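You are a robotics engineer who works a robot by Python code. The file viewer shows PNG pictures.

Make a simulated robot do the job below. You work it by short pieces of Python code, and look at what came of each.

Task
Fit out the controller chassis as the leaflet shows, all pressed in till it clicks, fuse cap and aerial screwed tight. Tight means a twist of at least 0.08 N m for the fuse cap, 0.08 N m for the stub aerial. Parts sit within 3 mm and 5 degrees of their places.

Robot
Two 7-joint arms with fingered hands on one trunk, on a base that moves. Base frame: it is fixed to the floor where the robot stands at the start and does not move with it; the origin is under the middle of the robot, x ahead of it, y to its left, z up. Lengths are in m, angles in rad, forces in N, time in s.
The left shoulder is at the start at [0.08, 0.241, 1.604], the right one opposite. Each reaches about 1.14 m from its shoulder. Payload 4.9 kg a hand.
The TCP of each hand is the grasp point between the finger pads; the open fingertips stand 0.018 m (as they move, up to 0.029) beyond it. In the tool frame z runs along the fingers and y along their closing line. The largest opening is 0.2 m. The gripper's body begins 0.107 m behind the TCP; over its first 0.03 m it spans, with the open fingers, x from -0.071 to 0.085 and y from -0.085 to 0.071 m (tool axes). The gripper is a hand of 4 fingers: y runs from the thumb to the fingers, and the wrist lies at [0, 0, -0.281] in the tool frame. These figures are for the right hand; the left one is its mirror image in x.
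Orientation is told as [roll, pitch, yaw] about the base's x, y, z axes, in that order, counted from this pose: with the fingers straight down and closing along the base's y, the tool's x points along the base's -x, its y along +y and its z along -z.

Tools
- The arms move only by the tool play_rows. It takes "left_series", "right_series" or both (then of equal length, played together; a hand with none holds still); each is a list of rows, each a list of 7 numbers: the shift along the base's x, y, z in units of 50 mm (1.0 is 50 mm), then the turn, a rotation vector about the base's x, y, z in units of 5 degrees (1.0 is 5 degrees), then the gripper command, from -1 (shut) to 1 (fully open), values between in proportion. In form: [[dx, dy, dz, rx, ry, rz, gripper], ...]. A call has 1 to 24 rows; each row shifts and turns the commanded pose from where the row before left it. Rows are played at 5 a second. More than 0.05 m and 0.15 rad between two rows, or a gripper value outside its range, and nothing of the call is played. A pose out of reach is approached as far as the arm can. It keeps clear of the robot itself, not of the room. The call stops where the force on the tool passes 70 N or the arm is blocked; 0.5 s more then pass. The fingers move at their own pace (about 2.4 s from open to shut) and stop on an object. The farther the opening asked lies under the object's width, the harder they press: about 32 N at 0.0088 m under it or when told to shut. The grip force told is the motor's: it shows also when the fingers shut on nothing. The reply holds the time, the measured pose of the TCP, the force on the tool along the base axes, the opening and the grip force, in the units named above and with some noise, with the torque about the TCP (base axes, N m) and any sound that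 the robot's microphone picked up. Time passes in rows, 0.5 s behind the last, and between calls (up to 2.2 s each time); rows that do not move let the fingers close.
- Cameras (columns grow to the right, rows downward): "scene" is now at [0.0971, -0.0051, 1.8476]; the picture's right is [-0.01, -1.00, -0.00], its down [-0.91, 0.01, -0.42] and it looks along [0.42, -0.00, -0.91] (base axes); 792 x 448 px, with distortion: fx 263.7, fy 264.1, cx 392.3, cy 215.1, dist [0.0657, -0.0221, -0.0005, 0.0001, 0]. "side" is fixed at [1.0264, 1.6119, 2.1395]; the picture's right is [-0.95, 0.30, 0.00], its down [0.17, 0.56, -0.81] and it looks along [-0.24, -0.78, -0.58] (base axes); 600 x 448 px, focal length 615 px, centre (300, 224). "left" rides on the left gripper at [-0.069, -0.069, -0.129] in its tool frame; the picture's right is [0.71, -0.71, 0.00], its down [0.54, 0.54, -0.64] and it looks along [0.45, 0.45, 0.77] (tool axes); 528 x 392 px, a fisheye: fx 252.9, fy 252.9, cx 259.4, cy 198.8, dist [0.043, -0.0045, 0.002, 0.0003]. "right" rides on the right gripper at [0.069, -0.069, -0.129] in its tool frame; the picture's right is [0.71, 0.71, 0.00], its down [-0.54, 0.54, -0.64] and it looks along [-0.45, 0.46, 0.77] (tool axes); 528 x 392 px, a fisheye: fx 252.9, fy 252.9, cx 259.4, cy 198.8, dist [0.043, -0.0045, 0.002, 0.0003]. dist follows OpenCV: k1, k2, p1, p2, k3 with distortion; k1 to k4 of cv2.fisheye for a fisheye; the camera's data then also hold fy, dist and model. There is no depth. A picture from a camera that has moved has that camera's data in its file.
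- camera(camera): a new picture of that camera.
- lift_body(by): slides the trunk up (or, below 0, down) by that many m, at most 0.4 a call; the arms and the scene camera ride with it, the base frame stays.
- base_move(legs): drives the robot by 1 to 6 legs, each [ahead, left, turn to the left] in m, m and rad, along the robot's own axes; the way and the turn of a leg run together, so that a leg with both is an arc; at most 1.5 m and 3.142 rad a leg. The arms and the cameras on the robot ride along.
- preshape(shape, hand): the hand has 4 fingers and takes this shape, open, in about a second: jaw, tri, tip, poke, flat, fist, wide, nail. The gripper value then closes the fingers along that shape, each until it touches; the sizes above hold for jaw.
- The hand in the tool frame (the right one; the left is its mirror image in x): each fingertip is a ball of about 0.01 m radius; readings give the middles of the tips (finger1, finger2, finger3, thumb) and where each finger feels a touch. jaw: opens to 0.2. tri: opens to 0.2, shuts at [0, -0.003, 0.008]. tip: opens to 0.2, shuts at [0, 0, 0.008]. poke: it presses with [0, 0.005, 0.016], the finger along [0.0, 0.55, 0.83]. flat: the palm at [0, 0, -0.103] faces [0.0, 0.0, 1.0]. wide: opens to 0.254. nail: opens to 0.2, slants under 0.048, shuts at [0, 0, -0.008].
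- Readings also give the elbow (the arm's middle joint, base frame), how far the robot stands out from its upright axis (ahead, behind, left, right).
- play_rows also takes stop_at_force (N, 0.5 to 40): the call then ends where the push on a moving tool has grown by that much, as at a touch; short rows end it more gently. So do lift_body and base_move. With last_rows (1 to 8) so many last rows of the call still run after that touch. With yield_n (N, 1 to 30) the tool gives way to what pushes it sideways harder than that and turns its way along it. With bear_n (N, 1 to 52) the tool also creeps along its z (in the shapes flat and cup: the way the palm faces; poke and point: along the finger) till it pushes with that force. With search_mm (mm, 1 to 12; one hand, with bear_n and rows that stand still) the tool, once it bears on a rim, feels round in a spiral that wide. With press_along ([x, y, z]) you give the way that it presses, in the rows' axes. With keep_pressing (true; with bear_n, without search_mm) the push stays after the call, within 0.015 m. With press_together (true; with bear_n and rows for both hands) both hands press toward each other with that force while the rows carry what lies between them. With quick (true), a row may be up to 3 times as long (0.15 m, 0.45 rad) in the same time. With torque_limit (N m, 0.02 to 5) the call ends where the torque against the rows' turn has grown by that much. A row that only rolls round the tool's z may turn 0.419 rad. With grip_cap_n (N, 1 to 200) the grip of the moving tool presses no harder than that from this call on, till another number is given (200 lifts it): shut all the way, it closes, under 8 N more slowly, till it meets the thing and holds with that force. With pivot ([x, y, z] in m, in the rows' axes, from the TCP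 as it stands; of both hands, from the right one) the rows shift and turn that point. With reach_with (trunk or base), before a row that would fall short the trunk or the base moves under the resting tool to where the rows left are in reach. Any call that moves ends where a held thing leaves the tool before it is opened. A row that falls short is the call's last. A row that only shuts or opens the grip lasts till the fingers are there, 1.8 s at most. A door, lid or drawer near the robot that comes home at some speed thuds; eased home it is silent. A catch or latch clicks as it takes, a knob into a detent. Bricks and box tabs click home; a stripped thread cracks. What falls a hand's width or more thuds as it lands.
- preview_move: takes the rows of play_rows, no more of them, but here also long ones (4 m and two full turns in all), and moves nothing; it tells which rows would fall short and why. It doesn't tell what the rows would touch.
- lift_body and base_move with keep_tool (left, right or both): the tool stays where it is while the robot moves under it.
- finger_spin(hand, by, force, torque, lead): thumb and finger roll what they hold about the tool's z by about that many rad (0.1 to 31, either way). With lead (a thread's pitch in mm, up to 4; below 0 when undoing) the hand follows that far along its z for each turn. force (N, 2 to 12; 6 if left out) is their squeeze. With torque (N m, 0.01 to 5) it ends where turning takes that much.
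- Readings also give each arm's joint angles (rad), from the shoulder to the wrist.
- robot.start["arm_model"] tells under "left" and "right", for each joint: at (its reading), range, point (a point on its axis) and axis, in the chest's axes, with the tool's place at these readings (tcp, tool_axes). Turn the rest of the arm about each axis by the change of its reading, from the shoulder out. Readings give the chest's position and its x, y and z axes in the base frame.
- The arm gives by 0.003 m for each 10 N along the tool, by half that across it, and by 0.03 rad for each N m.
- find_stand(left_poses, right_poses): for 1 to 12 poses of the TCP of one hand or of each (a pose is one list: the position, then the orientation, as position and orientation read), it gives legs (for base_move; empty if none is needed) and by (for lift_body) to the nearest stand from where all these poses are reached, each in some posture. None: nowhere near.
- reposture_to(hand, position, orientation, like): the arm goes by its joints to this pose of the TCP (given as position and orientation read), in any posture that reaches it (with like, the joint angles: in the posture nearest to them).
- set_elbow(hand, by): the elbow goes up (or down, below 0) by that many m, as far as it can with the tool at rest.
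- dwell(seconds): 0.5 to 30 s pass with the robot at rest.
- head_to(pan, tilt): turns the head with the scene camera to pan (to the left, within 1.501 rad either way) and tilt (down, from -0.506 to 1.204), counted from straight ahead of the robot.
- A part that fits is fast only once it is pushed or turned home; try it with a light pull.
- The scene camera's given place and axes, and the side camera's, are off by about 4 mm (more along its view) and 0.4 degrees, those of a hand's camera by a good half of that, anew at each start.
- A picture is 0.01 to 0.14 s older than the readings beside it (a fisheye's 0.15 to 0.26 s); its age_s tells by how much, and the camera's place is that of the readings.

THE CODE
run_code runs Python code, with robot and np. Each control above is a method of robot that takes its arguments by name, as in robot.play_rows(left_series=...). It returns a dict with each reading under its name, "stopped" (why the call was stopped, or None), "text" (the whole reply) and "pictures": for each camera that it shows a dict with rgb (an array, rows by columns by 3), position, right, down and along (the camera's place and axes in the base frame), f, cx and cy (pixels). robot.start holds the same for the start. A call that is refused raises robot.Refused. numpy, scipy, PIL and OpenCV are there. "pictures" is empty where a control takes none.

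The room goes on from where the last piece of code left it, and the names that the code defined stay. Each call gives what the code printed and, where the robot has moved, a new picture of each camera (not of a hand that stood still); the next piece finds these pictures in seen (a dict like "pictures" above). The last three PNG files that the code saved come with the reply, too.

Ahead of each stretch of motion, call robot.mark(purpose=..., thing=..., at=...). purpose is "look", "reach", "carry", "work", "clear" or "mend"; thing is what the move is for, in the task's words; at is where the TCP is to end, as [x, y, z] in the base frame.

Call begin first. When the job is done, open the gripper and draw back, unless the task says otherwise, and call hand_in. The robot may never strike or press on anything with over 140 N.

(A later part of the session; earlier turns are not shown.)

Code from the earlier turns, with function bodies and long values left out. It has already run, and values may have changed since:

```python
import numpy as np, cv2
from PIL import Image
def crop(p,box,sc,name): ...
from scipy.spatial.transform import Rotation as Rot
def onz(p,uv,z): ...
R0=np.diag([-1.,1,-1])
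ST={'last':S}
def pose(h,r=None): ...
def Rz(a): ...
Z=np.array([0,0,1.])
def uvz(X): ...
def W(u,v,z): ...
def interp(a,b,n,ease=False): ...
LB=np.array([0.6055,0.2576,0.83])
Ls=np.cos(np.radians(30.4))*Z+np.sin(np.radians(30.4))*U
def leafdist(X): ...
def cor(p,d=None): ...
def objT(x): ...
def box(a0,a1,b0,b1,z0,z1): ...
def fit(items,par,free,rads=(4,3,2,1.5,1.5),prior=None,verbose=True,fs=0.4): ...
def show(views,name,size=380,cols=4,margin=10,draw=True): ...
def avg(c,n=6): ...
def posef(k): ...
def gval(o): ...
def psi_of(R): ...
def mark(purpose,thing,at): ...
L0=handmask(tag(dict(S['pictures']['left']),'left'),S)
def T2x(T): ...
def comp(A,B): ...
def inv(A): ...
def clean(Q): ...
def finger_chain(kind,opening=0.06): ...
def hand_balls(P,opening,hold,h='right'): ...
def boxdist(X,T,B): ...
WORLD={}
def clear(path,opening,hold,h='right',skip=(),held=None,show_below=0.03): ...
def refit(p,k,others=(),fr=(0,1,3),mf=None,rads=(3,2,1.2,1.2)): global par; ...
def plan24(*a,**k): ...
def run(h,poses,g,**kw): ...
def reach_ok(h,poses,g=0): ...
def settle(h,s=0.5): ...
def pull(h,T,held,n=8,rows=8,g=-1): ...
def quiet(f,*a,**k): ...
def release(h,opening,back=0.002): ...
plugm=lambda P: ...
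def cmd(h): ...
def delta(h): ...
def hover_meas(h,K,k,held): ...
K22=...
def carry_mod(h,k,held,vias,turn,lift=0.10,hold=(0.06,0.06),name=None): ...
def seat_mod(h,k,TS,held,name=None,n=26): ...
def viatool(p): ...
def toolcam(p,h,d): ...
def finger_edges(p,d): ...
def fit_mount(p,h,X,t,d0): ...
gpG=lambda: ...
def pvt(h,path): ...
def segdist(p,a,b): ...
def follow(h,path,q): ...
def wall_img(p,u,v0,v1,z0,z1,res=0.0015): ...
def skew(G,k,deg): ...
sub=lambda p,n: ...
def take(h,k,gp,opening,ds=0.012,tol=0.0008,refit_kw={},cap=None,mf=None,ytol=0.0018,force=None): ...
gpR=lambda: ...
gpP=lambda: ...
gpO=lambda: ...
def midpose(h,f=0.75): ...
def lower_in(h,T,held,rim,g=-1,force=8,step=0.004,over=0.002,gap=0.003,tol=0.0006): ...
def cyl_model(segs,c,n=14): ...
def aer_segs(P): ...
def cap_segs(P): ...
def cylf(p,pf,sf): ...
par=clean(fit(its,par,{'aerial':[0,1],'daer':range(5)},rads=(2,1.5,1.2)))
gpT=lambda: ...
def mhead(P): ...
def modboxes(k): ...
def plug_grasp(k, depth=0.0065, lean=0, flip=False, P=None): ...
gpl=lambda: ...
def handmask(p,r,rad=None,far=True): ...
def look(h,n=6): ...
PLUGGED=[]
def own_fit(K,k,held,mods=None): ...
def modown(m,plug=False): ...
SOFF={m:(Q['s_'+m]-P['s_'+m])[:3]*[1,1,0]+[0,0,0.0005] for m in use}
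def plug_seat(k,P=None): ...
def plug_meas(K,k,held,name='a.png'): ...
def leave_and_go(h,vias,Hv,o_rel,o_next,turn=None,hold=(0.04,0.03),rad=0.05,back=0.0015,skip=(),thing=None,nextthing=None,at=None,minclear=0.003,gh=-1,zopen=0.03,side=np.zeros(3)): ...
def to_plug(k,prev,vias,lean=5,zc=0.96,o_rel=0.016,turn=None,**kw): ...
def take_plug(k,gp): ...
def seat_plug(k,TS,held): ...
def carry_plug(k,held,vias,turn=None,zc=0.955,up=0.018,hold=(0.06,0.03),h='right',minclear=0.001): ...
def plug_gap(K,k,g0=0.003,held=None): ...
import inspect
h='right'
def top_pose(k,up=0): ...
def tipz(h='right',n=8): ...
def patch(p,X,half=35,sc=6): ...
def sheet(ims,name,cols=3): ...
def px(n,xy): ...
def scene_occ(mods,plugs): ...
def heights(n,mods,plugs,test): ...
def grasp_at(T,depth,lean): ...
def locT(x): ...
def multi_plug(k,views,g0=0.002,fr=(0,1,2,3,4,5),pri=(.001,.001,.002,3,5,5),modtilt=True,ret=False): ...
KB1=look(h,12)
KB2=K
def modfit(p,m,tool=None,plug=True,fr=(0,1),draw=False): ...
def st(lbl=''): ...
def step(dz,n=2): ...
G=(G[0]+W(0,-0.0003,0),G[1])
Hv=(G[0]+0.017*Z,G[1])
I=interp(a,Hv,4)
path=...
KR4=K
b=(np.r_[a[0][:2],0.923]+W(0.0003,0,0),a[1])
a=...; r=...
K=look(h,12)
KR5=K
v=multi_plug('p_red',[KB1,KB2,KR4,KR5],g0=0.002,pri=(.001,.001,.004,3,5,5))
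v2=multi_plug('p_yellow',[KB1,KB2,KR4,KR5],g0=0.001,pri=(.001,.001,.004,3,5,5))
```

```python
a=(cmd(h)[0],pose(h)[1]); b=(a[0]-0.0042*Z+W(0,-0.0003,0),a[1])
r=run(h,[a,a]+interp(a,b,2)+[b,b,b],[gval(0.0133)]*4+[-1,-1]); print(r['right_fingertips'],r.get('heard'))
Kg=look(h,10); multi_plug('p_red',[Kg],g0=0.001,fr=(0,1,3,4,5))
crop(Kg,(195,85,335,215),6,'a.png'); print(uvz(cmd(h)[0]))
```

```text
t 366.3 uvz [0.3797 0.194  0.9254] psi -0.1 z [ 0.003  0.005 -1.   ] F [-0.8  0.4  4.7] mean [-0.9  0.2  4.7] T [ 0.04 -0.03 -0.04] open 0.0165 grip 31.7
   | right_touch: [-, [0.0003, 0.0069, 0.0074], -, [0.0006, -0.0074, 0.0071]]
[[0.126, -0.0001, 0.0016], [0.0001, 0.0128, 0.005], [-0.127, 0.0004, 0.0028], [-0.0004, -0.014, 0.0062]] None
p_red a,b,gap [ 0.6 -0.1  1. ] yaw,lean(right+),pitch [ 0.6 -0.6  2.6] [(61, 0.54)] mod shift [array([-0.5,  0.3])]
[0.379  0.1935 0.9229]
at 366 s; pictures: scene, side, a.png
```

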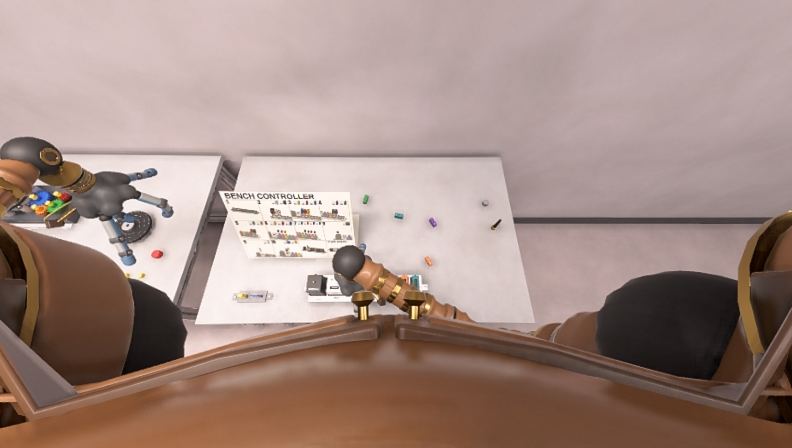

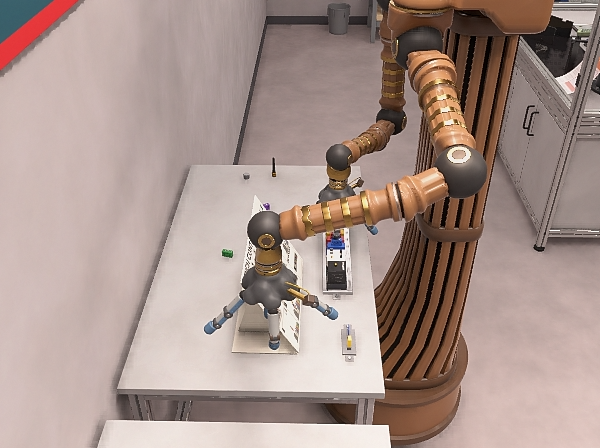

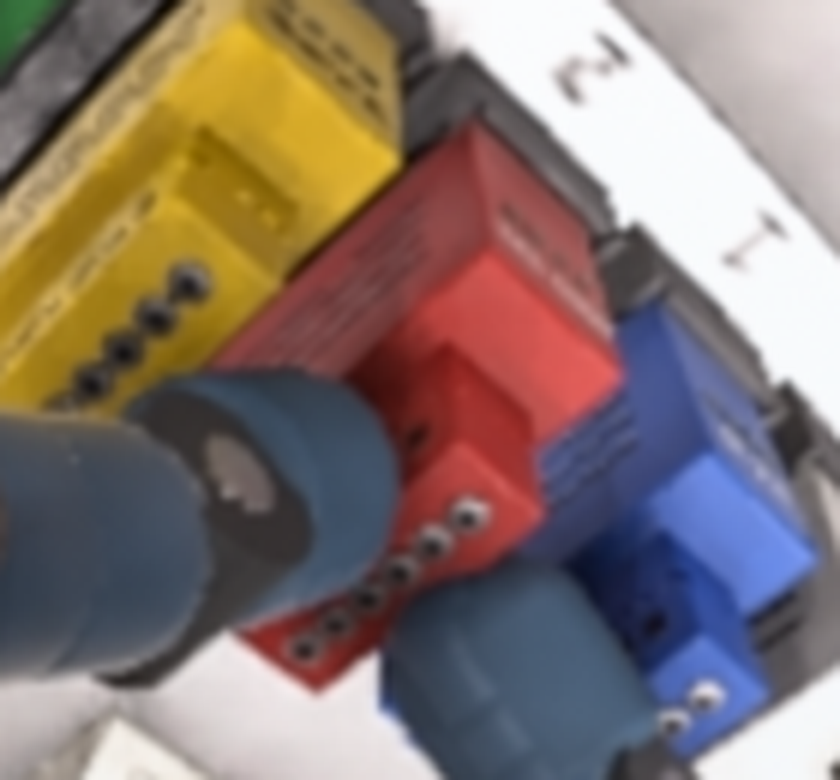

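```python
TS=plug_seat('p_red'); HELD=comp(inv(Kg['tool']),(TS[0]+W(0,0,0.0008),TS[1]))
LOG=[Kg]
F,r=step(0.003); LOG.append(look(h,6))
for i in range(4):
    if F[2]<-3.2 or r.get('heard'): break
    F,r=step(0.0013); LOG.append(look(h,6))
ims=[Image.fromarray(p['rgb']).crop((225,105,315,210)).resize((360,420),Image.BICUBIC) for p in LOG]; sheet(ims,'a.png',3)
print(r['right_touch'],r['right_opening'])
```

```text
cmd z 0.9259 meas z 0.9259 gap 1.3 F [-0.5  1.9 -0.2] T [0.01, 0.02, 0.02] None None [0.005, 0.0062]
cmd z 0.9269 meas z 0.9264 gap 1.8 F [ 0.3  1.6 -4.2] T [0.06, -0.02, -0.01] None None [0.005, 0.0062]
[None, [0.0, 0.0071, 0.0082], None, [-0.0003, -0.0073, 0.0078]] 0.0164
at 368 s; pictures: scene, side, a.png
```

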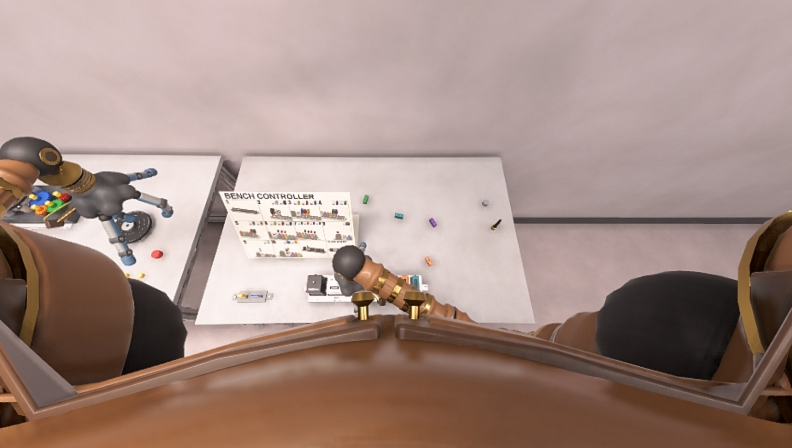

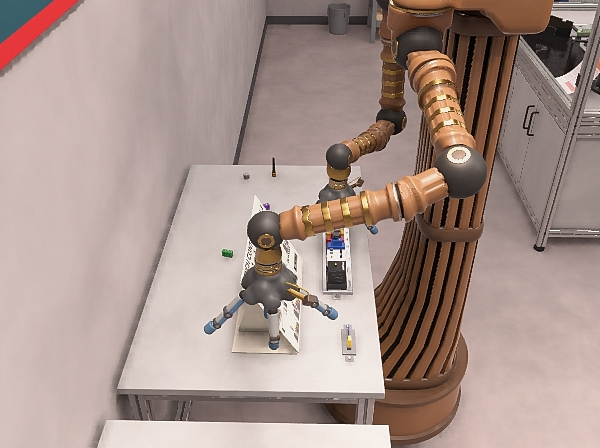

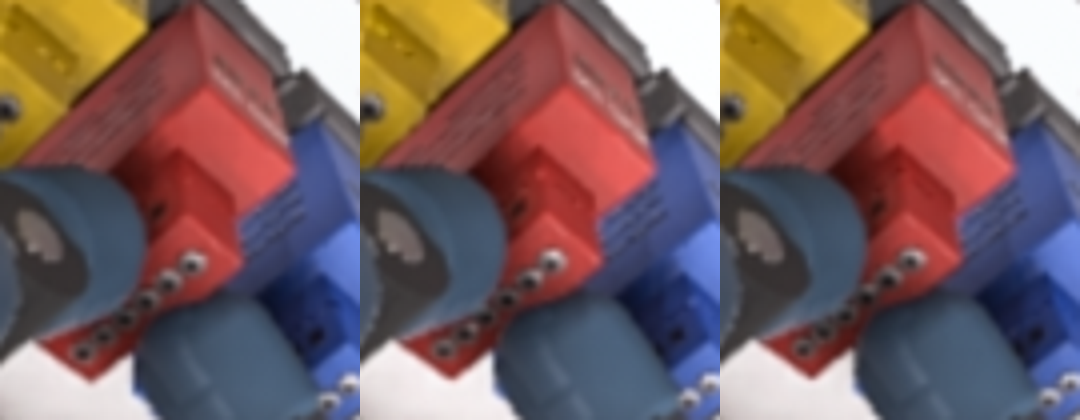

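```python
F,r=step(0.0008); K=look(h,8)
ims=[Image.fromarray(p['rgb']).crop((225,105,315,210)).resize((450,525),Image.BICUBIC) for p in (LOG[0],LOG[2],K)]; sheet(ims,'a.png',3)
print(r['right_touch'],r['right_opening'])
```

```text
cmd z 0.9279 meas z 0.9269 gap 2.3 F [ 0.2  1.  -4.3] T [0.03, -0.02, 0.05] None None [0.005, 0.0062]
[None, [-0.0009, 0.0068, 0.0085], None, [-0.0004, -0.0066, 0.0081]] 0.0164
at 368 s; pictures: scene, side, a.png
```

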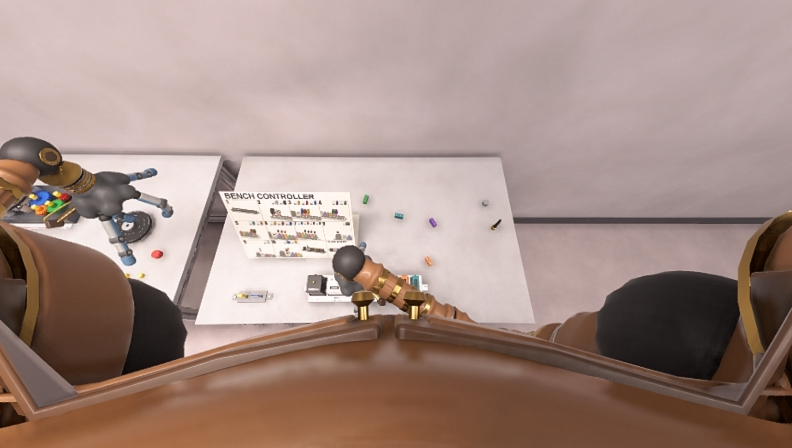

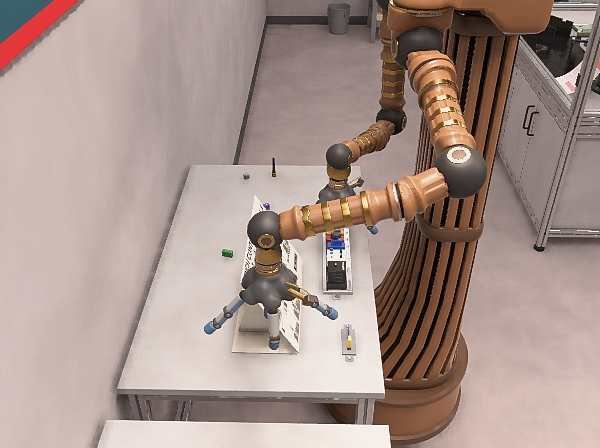

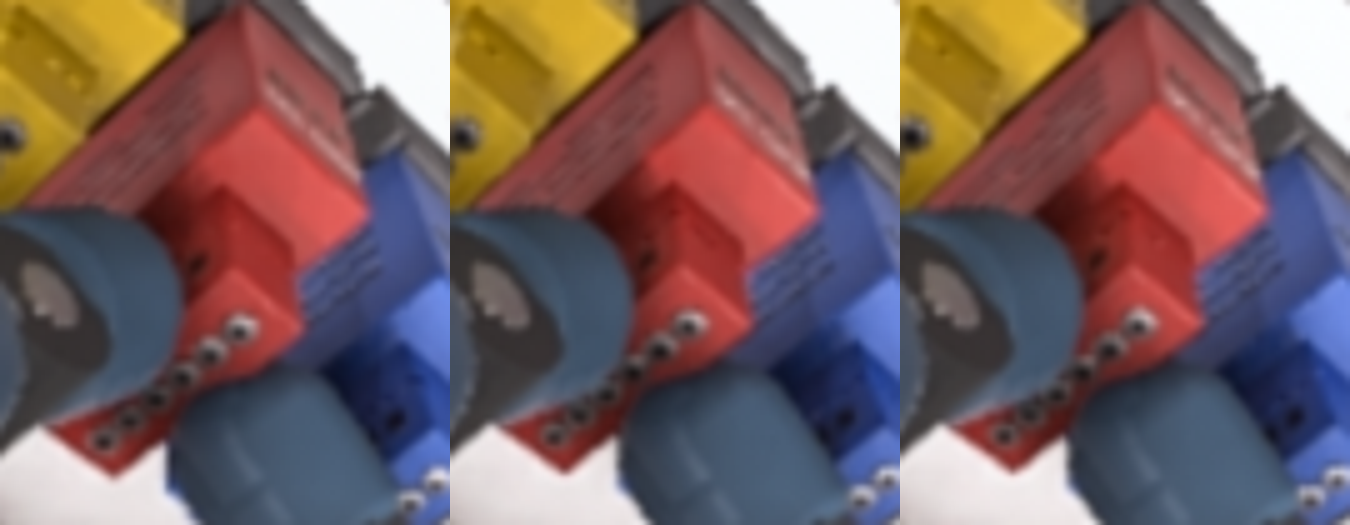

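```python
F,r=step(0.001,4); K5_=look(h,8)
ims=[Image.fromarray(p['rgb']).crop((225,105,315,210)).resize((450,525),Image.BICUBIC) for p in (LOG[0],K,K5_)]; sheet(ims,'a.png',3)
print(r['right_touch'],r['right_opening'])
```

```text
cmd z 0.9287 meas z 0.9312 gap 6.6 F [0.5 1.9 1.3] T [0.06, -0.04, 0.04] None None [0.0026, 0.0038]
[None, [-0.0003, 0.0041, 0.0129], None, [0.0008, -0.0084, 0.0135]] 0.0152
at 370 s; pictures: scene, right, side, a.png
```

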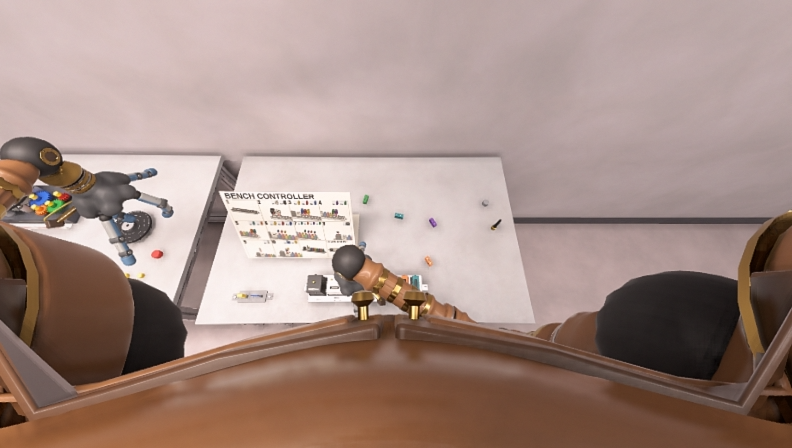

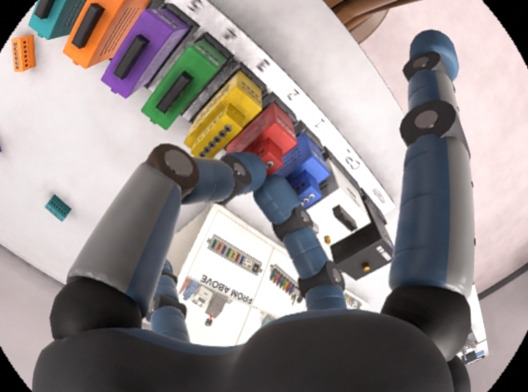

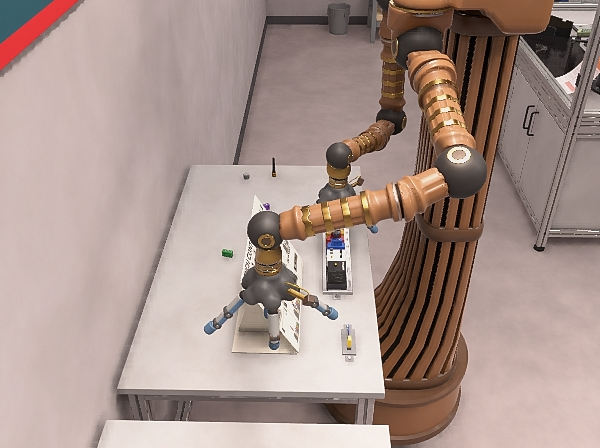

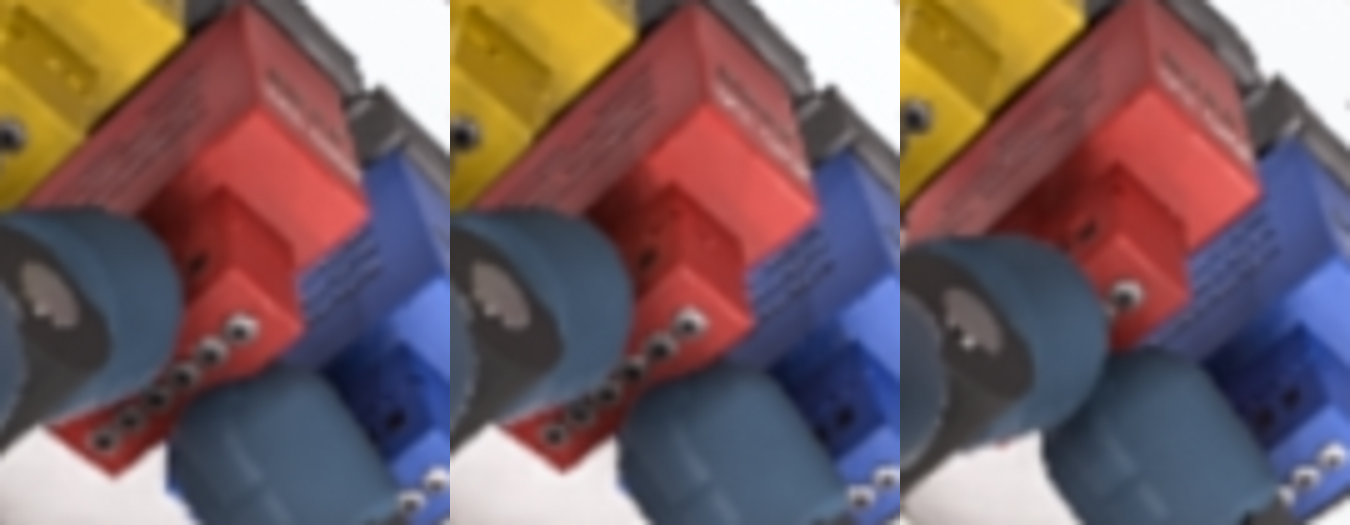

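```python
T,B=WORLD['leafback']; print(T2x(T),B)
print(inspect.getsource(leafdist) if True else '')
```

```text
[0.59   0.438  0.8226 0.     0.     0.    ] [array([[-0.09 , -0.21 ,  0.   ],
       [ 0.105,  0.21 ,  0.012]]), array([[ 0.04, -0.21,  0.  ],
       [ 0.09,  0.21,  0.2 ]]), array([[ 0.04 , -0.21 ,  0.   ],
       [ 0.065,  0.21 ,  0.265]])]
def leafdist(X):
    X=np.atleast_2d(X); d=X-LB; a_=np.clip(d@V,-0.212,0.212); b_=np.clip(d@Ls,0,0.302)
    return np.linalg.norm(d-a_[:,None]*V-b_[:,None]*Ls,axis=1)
at 370 s; pictures: none, as the robot has not moved
```

```python
S=avg('scene',8); D=avg('side',8)
i1=Image.fromarray(S['rgb']).crop((320,170,440,280)).resize((840,770),Image.LANCZOS)
i2=Image.fromarray(D['rgb']).crop((190,180,330,370)).resize((567,770),Image.LANCZOS)
o=Image.new('RGB',(1407,770)); o.paste(i1,(0,0)); o.paste(i2,(840,0)); o.save('a.png')
crop(K22,(0,0,528,392),2,'b.png'); crop(L0,(0,0,528,392),2,'c.png')
for lean in (0,8):
  for dpsi in (0,):
    G=plug_grasp('p_green',0.0052,lean=lean); print(uvz(G[0]),psi_of(G[1])); clear([G],0.029,False,skip=['p_green'],show_below=0.06); clear([G],0.008,True,skip=['p_green'],show_below=0.06)
```

```text
[0.7514 0.2026 0.8464] -17.90701180772828
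clear: {'leafback': -0.0225, 'table': 0.0058}
clear: {'leafback': -0.0204, 'table': 0.0058}
[0.751  0.2016 0.8463] -17.907011807728278
clear: {'leafback': -0.0157, 'table': 0.0024}
clear: {'leafback': -0.02, 'table': 0.0039}
at 370 s; pictures: a.png, b.png, c.png
```

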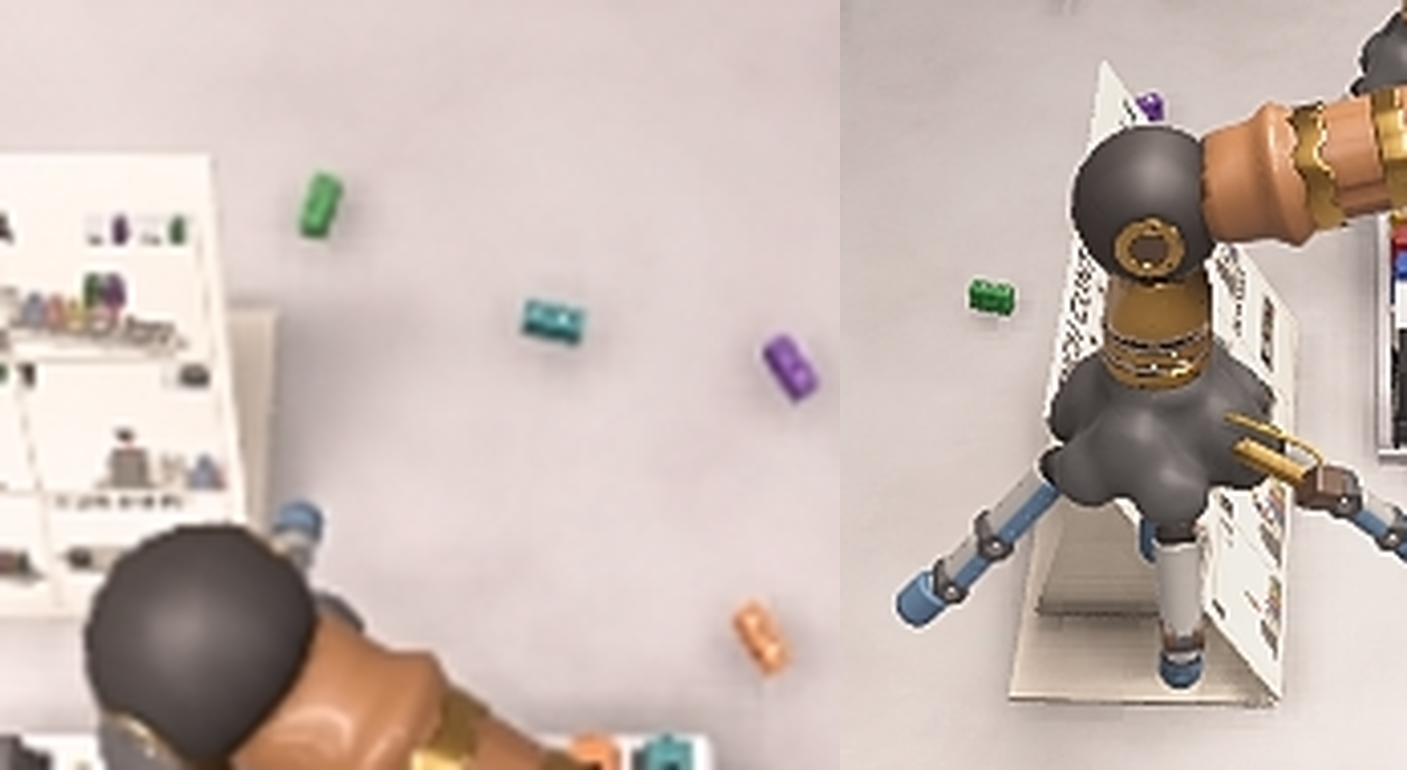

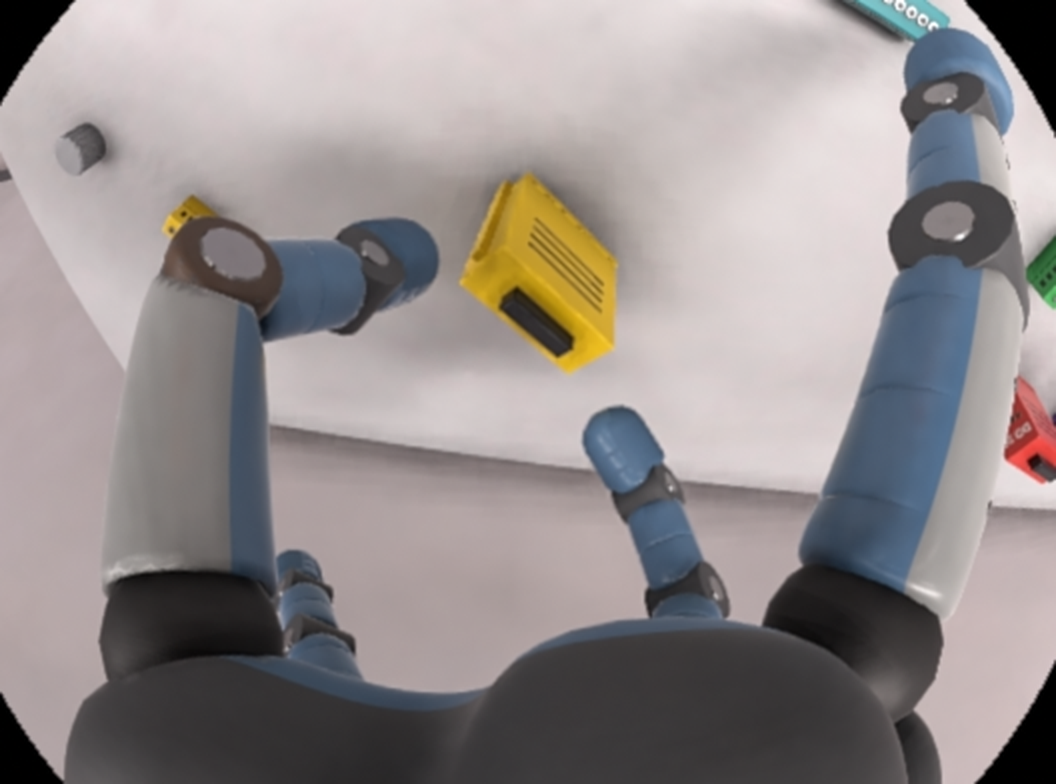

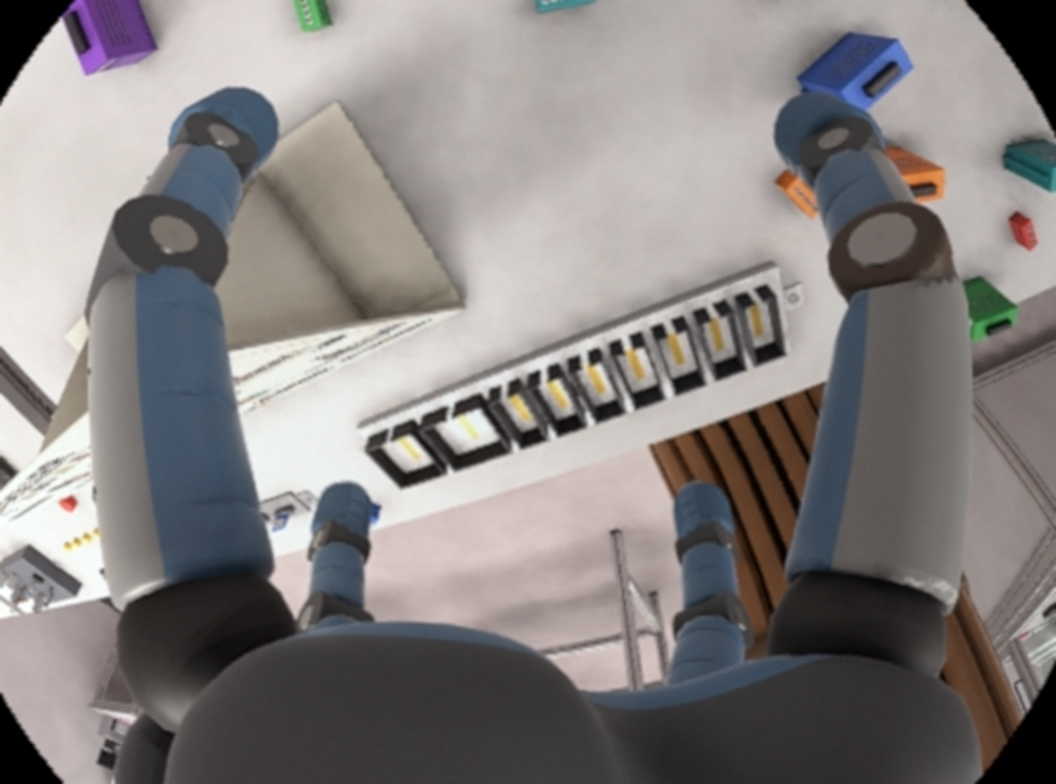

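```python
c=cor(viatool(L0)) if 'tool' in L0 else cor(L0)
for n,xy in dict(base_back=(335,103),base_front=(463,305),wedge_back=(262,177),wedge_front=(365,317),far_base=(67,335)).items():
    print(n,uvz(onz(c,np.array(xy)/2-0.5,0.826)))
cs=cor(D)
for n,xy in dict(base_back=(1008,698),base_front=(1280,700),wedge_back=(1038,612),wedge_mid=(1150,614)).items():
    print(n,uvz(onz(cs,np.array([190+(xy[0]-840)/4.05-0.5,180+xy[1]/4.05-0.5]),0.826)))
print(uvz(LB),uvz(Ls))
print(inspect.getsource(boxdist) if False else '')
```

```text
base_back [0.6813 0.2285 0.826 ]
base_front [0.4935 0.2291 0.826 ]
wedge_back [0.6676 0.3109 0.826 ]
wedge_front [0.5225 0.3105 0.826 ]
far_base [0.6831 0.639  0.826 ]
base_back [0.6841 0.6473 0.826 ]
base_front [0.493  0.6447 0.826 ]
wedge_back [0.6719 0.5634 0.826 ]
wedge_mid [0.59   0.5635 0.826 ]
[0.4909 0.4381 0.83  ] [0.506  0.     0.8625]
at 370 s; pictures: none, as the robot has not moved
```

```python
WORLD['leafback']=(objT([0,0,0.8226,0,0,0]),[box(0.491,0.686,0.227,0.649,0,0.006),box(0.52,0.675,0.308,0.566,0,0.05),box(0.56,0.675,0.308,0.566,0,0.12),box(0.60,0.675,0.308,0.566,0,0.2),box(0.63,0.675,0.308,0.566,0,0.26)])
LEAN=8; DEP=0.0052
gp=lambda:plug_grasp('p_green',DEP,lean=LEAN); G=gp(); Hv=(G[0]+0.026*Z,G[1])
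clear([G],0.029,False,skip=['p_green'],show_below=0.06); clear([G],0.008,True,skip=['p_green'],show_below=0.06)
a=(cmd(h)[0],pose(h)[1])
path=plan24(a,[W(0.38,0.19,0.965),W(0.53,0.07,0.965),W(0.72,0.09,0.93),W(0.751,0.19,0.895)],Hv,hold=(0.025,0.03),rad=0.05)
print(len(path)); clear(path[3:],0.029,False,show_below=0.06); clear(path[3:8],0.029,True,show_below=0.03); print(reach_ok(h,path))
print([uvz(p[0]).round(3).tolist() for p in path])
print(pvt(h,path) if False else '')
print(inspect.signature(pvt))
```

```text
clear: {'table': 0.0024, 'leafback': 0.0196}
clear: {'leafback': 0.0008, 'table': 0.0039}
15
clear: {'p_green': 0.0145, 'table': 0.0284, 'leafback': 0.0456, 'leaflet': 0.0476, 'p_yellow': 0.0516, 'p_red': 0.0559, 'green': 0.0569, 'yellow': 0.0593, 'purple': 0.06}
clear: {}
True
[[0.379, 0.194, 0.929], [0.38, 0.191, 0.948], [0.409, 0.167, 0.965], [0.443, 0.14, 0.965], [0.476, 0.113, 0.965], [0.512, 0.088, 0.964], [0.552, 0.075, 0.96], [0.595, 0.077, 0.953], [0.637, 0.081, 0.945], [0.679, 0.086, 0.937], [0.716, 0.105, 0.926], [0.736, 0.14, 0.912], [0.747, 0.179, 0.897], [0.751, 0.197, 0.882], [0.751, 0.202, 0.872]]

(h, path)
at 370 s; pictures: scene, side
```

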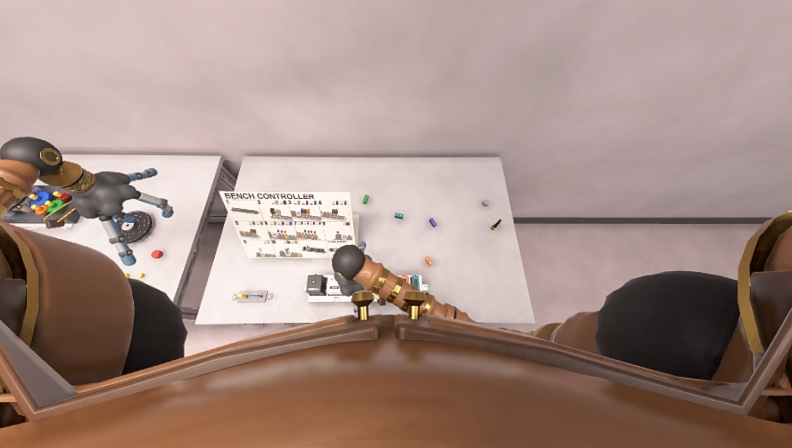

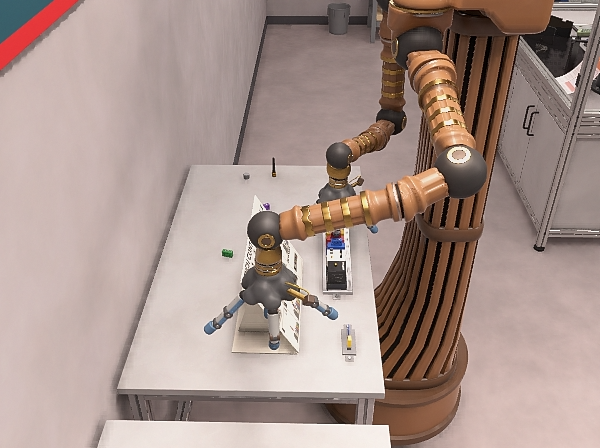

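```python
def plug_grasp2(k,depth=0.0052,lean=8,pitch=0):
    o,R=posef(k)(par); ballc=o+R@np.array([0,0,par['dplug'][2]-depth])
    Rt=R@Rot.from_rotvec(np.radians([lean,0,0])).as_matrix()@Rot.from_rotvec(np.radians([0,pitch,0])).as_matrix()@R0
    return ballc-Rt@np.array([0,0,0.008]),Rt
gp=lambda:plug_grasp2('p_green',pitch=1); G=gp(); Hv=(G[0]+0.026*Z,G[1])
clear([G],0.008,True,skip=['p_green'],show_below=0.06)
path=plan24(a,[W(0.38,0.19,0.965),W(0.53,0.07,0.965),W(0.72,0.09,0.93),W(0.751,0.19,0.895)],Hv,hold=(0.025,0.03),rad=0.05)
assert reach_ok(h,path)
mark('clear','red plug',path[2][0]); mark('reach','green plug',G[0])
r=run(h,path,[gval(0.015)]+[gval(0.029)]*(len(path)-2)); K=settle(h); KG1=K
print('q',ST['last']['right_joint angles'],'elbow',uvz(ST['last']['right_elbow']))
refit(K,'p_green',mf=plugm); show([(viatool(K),[(posef('p_green')(par),plugm(par))])],'a.png',400,margin=25)
```

```text
clear: {'leafback': 0.0028, 'table': 0.0039}
t 372.7 uvz [0.7495 0.2017 0.8734] psi -17.9 z [ 0.02   0.133 -0.991] F [ 0.  -0.4 -0.7] mean None T [0.02 0.05 0.01] open 0.0284 grip 0.1
   | heard: pop
q [-0.602, 0.403, 0.12, 1.138, 0.063, -1.452, -0.766] elbow [ 0.3827 -0.0394  1.2076]
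p_green [  0.7514   0.2026   0.8226 -17.907 ] -> [  0.7485   0.2014   0.8226 -15.7806] [(70, 0.11)]
at 373 s; pictures: scene, right, side, a.png
```

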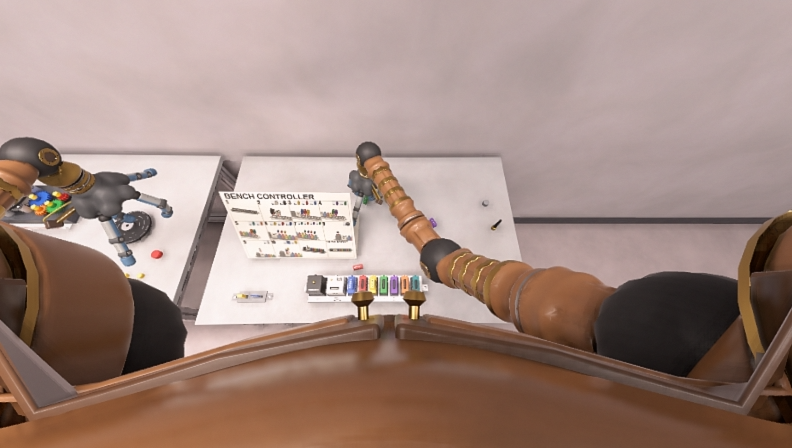

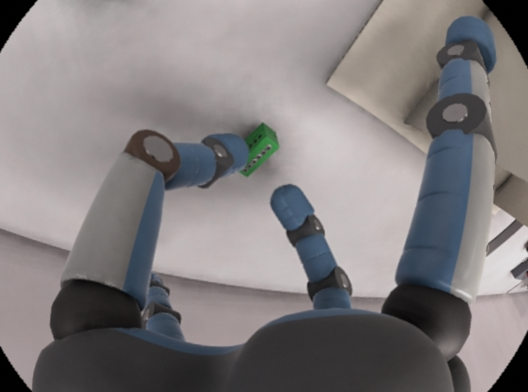

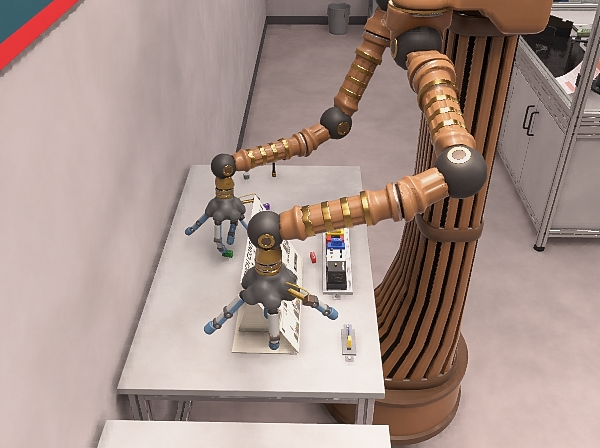

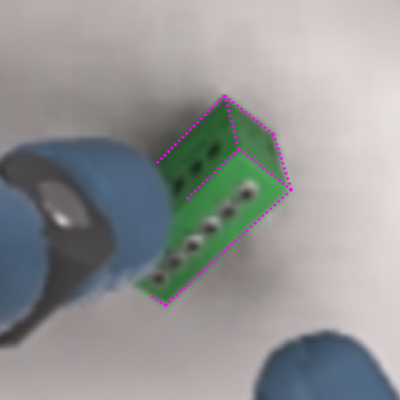

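```python
PLUGGED.remove('p_red')
S=avg('scene',12); D=avg('side',12); S1,D1=S,D
i1=Image.fromarray(S['rgb']).crop((325,240,405,305)).resize((880,715),Image.BICUBIC)
i2=Image.fromarray(D['rgb']).crop((295,220,360,295)).resize((650,750),Image.BICUBIC)
o=Image.new('RGB',(1530,750)); o.paste(i1,(0,0)); o.paste(i2,(880,0)); o.save('a.png')
L=avg('left',6); Image.fromarray(L['rgb']).resize((1056,784),Image.LANCZOS).save('b.png')
```

```text
at 373 s; pictures: a.png, b.png
```

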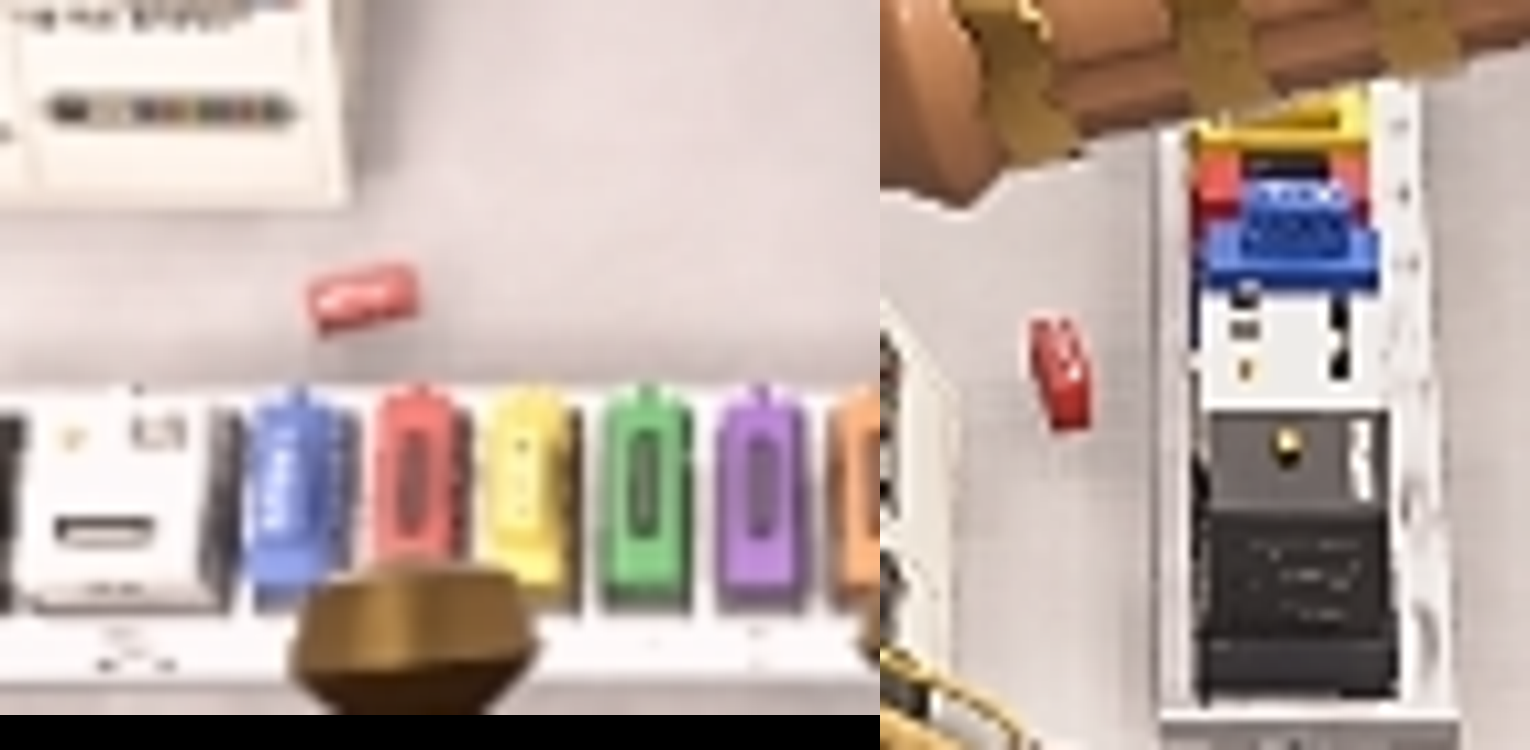

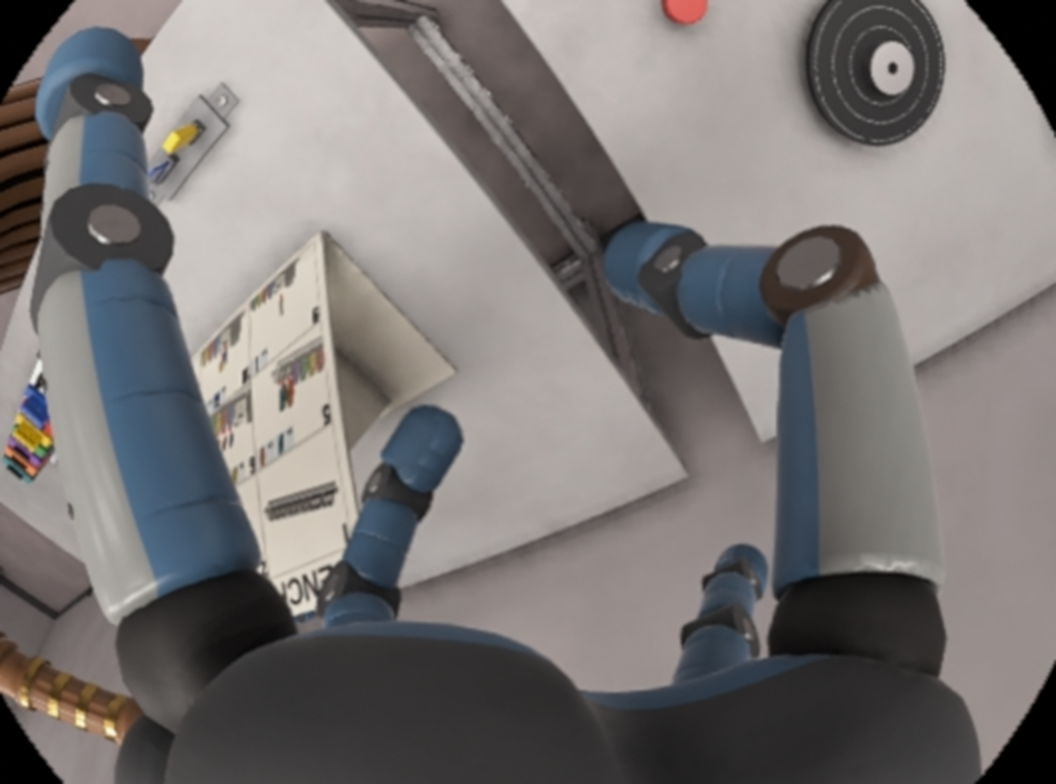

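```python
X=onz(cor(S),(325+362/11-0.5,240+295/11-0.5),0.84); X2=onz(cor(D),(295+(1060-880)/10-0.5,220+372/10-0.5),0.834); print(uvz(X),uvz(X2))
par['p_red']=np.array([*uvz(X)[:2],0.8226,-80.])
q=fit([(S,posef('p_red'),plugm),(D,posef('p_red'),plugm)],par,{'p_red':[0,1,3]},rads=(2,1.5,1.2,1.2)); par=clean(q); print(par['p_red'])
show([(S,[(posef('p_red')(par),plugm(par))]),(D,[(posef('p_red')(par),plugm(par))])],'a.png',450,margin=6)
WORLD['p_red']=(posef('p_red')(par),modboxes('p_red'))
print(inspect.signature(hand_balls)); print(finger_chain('p',0.03),finger_chain('hold'),finger_chain('free'))
```

```text
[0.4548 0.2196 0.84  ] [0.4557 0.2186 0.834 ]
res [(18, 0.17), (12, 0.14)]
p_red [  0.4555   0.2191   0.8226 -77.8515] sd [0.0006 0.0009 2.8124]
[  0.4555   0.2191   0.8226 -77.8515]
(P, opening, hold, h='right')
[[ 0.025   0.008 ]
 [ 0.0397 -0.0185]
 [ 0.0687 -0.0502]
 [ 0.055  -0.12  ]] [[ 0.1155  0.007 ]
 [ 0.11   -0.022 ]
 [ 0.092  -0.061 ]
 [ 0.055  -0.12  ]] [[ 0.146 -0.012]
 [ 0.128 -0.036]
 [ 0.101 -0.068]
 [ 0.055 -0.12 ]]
at 373 s; pictures: a.png
```

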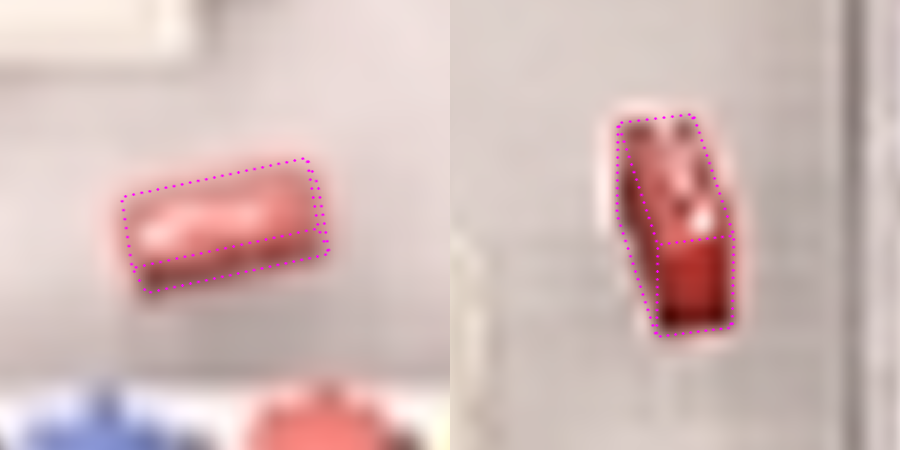

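```python
import io as _io, contextlib
def qclear(*a,**k):
    with contextlib.redirect_stdout(_io.StringIO()): return clear(*a,**k)
def red_pose(off,dyaw,lean,pitch,depth):
    o,R=posef('p_red')(par); c=o+R@np.array([off,0,0.021-depth])
    Rt=R@Rz(np.radians(dyaw))@Rot.from_rotvec(np.radians([lean,0,0])).as_matrix()@Rot.from_rotvec(np.radians([0,pitch,0])).as_matrix()@R0
    return c-Rt@np.array([0,0,0.008]),Rt
res=[]
for off in (0,0.006,0.011):
  for dy in (0,-10,-20):
    for lean in (-10,-15,-20,-25):
      for dep in (0.002,0.004):
        G=red_pose(off,dy,lean,0,dep); o=qclear([G],0.021,False,skip=['p_red']); o2=qclear([G],0.008,True,skip=['p_red'])
        k1=min(o,key=o.get); k2=min(o2,key=o2.get); res.append((min(o[k1],o2[k2]),off,dy,lean,dep,k1,round(o[k1],4),k2,round(o2[k2],4)))
res.sort(reverse=True)
for x in res[:14]: print(x)
print('top press')
res=[]
for off in (0,0.006,0.011):
  for dy in (0,-10,-20,-30):
    for lean in (0,-5,-10,-15,-20):
        G=red_pose(off,dy,lean,0,-0.0095); o=qclear([G],0.0,False,skip=['p_red']); o2=qclear([G],0.0,True,skip=['p_red'])
        k1=min(o,key=o.get); k2=min(o2,key=o2.get); res.append((round(min(o[k1],o2[k2]),4),off,dy,lean,k1,round(o[k1],4),k2,round(o2[k2],4)))
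res.sort(reverse=True)
for x in res[:20]: print(x)
```

```text
(np.float64(0.0012647415514700083), 0.011, -20, -20, 0.002, 'red', np.float64(0.0013), 'red', np.float64(0.0034))
(np.float64(-1.4061599922001941e-05), 0.011, -20, -20, 0.004, 'table', np.float64(-0.0), 'table', np.float64(0.0022))
(np.float64(-0.0013281414683694003), 0.006, -20, -20, 0.002, 'blue', np.float64(-0.0013), 'blue', np.float64(0.0012))
(np.float64(-0.002212377236968899), 0.006, -20, -20, 0.004, 'blue', np.float64(-0.0022), 'blue', np.float64(-0.0))
(np.float64(-0.002654657230014748), 0, -20, -20, 0.002, 'blue', np.float64(-0.0027), 'blue', np.float64(-0.0003))
(np.float64(-0.0036650436425894398), 0, -20, -20, 0.004, 'blue', np.float64(-0.0037), 'blue', np.float64(-0.0011))
(np.float64(-0.0038182289999204), 0.011, -20, -15, 0.002, 'blue', np.float64(-0.0038), 'blue', np.float64(-0.002))
(np.float64(-0.004178428424474433), 0.011, -20, -15, 0.004, 'blue', np.float64(-0.0042), 'blue', np.float64(-0.0033))
(np.float64(-0.004528445307900773), 0.011, -20, -25, 0.002, 'leaflet', np.float64(-0.0045), 'leaflet', np.float64(-0.0045))
(np.float64(-0.0054052310650835635), 0.011, -10, -20, 0.002, 'leaflet', np.float64(-0.0054), 'leaflet', np.float64(-0.0054))
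(np.float64(-0.0054174429603184165), 0.011, -20, -25, 0.004, 'leaflet', np.float64(-0.0054), 'leaflet', np.float64(-0.0054))
(np.float64(-0.005612641200533047), 0.011, -10, -20, 0.004, 'leaflet', np.float64(-0.0056), 'leaflet', np.float64(-0.0056))
(np.float64(-0.005839381481184479), 0.006, -20, -25, 0.002, 'leaflet', np.float64(-0.0058), 'leaflet', np.float64(-0.0058))
(np.float64(-0.0066553451926987285), 0.006, -10, -15, 0.002, 'leaflet', np.float64(-0.0067), 'leaflet', np.float64(-0.0062))
top press
(np.float64(0.0094), 0.011, -20, -20, 'red', np.float64(0.0094), 'red', np.float64(0.0094))
(np.float64(0.0076), 0.006, -20, -20, 'leaflet', np.float64(0.0076), 'leaflet', np.float64(0.0076))
(np.float64(0.0045), 0.011, -20, -15, 'red', np.float64(0.0045), 'red', np.float64(0.0045))
(np.float64(0.0025), 0.006, -20, -15, 'blue', np.float64(0.0025), 'blue', np.float64(0.0025))
(np.float64(0.0021), 0, -20, -20, 'leaflet', np.float64(0.0021), 'leaflet', np.float64(0.0021))
(np.float64(0.0014), 0, -20, -15, 'blue', np.float64(0.0014), 'blue', np.float64(0.0014))
(np.float64(0.0001), 0.011, -10, -15, 'leaflet', np.float64(0.0001), 'leaflet', np.float64(0.0001))
(np.float64(-0.0003), 0.011, -20, -10, 'blue', np.float64(-0.0003), 'blue', np.float64(-0.0003))
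(np.float64(-0.0025), 0.006, -10, -10, 'leaflet', np.float64(-0.0025), 'leaflet', np.float64(-0.0025))
(np.float64(-0.0026), 0.011, -10, -10, 'red', np.float64(-0.0026), 'red', np.float64(-0.0026))
(np.float64(-0.0029), 0.006, -20, -10, 'blue', np.float64(-0.0029), 'blue', np.float64(-0.0029))
(np.float64(-0.0033), 0.011, -10, -20, 'leaflet', np.float64(-0.0033), 'leaflet', np.float64(-0.0033))
(np.float64(-0.0036), 0.006, -30, -20, 'leaflet', np.float64(-0.0036), 'chassis', np.float64(-0.0003))
(np.float64(-0.0039), 0.011, -30, -15, 'purple', np.float64(-0.0039), 'leaflet', np.float64(-0.0))
(np.float64(-0.004), 0, -20, -10, 'p_blue', np.float64(-0.004), 'p_blue', np.float64(-0.004))
(np.float64(-0.0044), 0.006, -10, -15, 'leaflet', np.float64(-0.0044), 'leaflet', np.float64(-0.0044))
(np.float64(-0.0045), 0.011, -30, -20, 'leaflet', np.float64(-0.0045), 'leaflet', np.float64(-0.0001))
(np.float64(-0.0047), 0, -30, -20, 'purple', np.float64(-0.0047), 'chassis', np.float64(-0.0016))
(np.float64(-0.0048), 0.011, -20, -5, 'blue', np.float64(-0.0048), 'blue', np.float64(-0.0048))
(np.float64(-0.005), 0.006, -30, -15, 'purple', np.float64(-0.005), 'chassis', np.float64(-0.0004))
at 373 s; pictures: none, as the robot has not moved
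```

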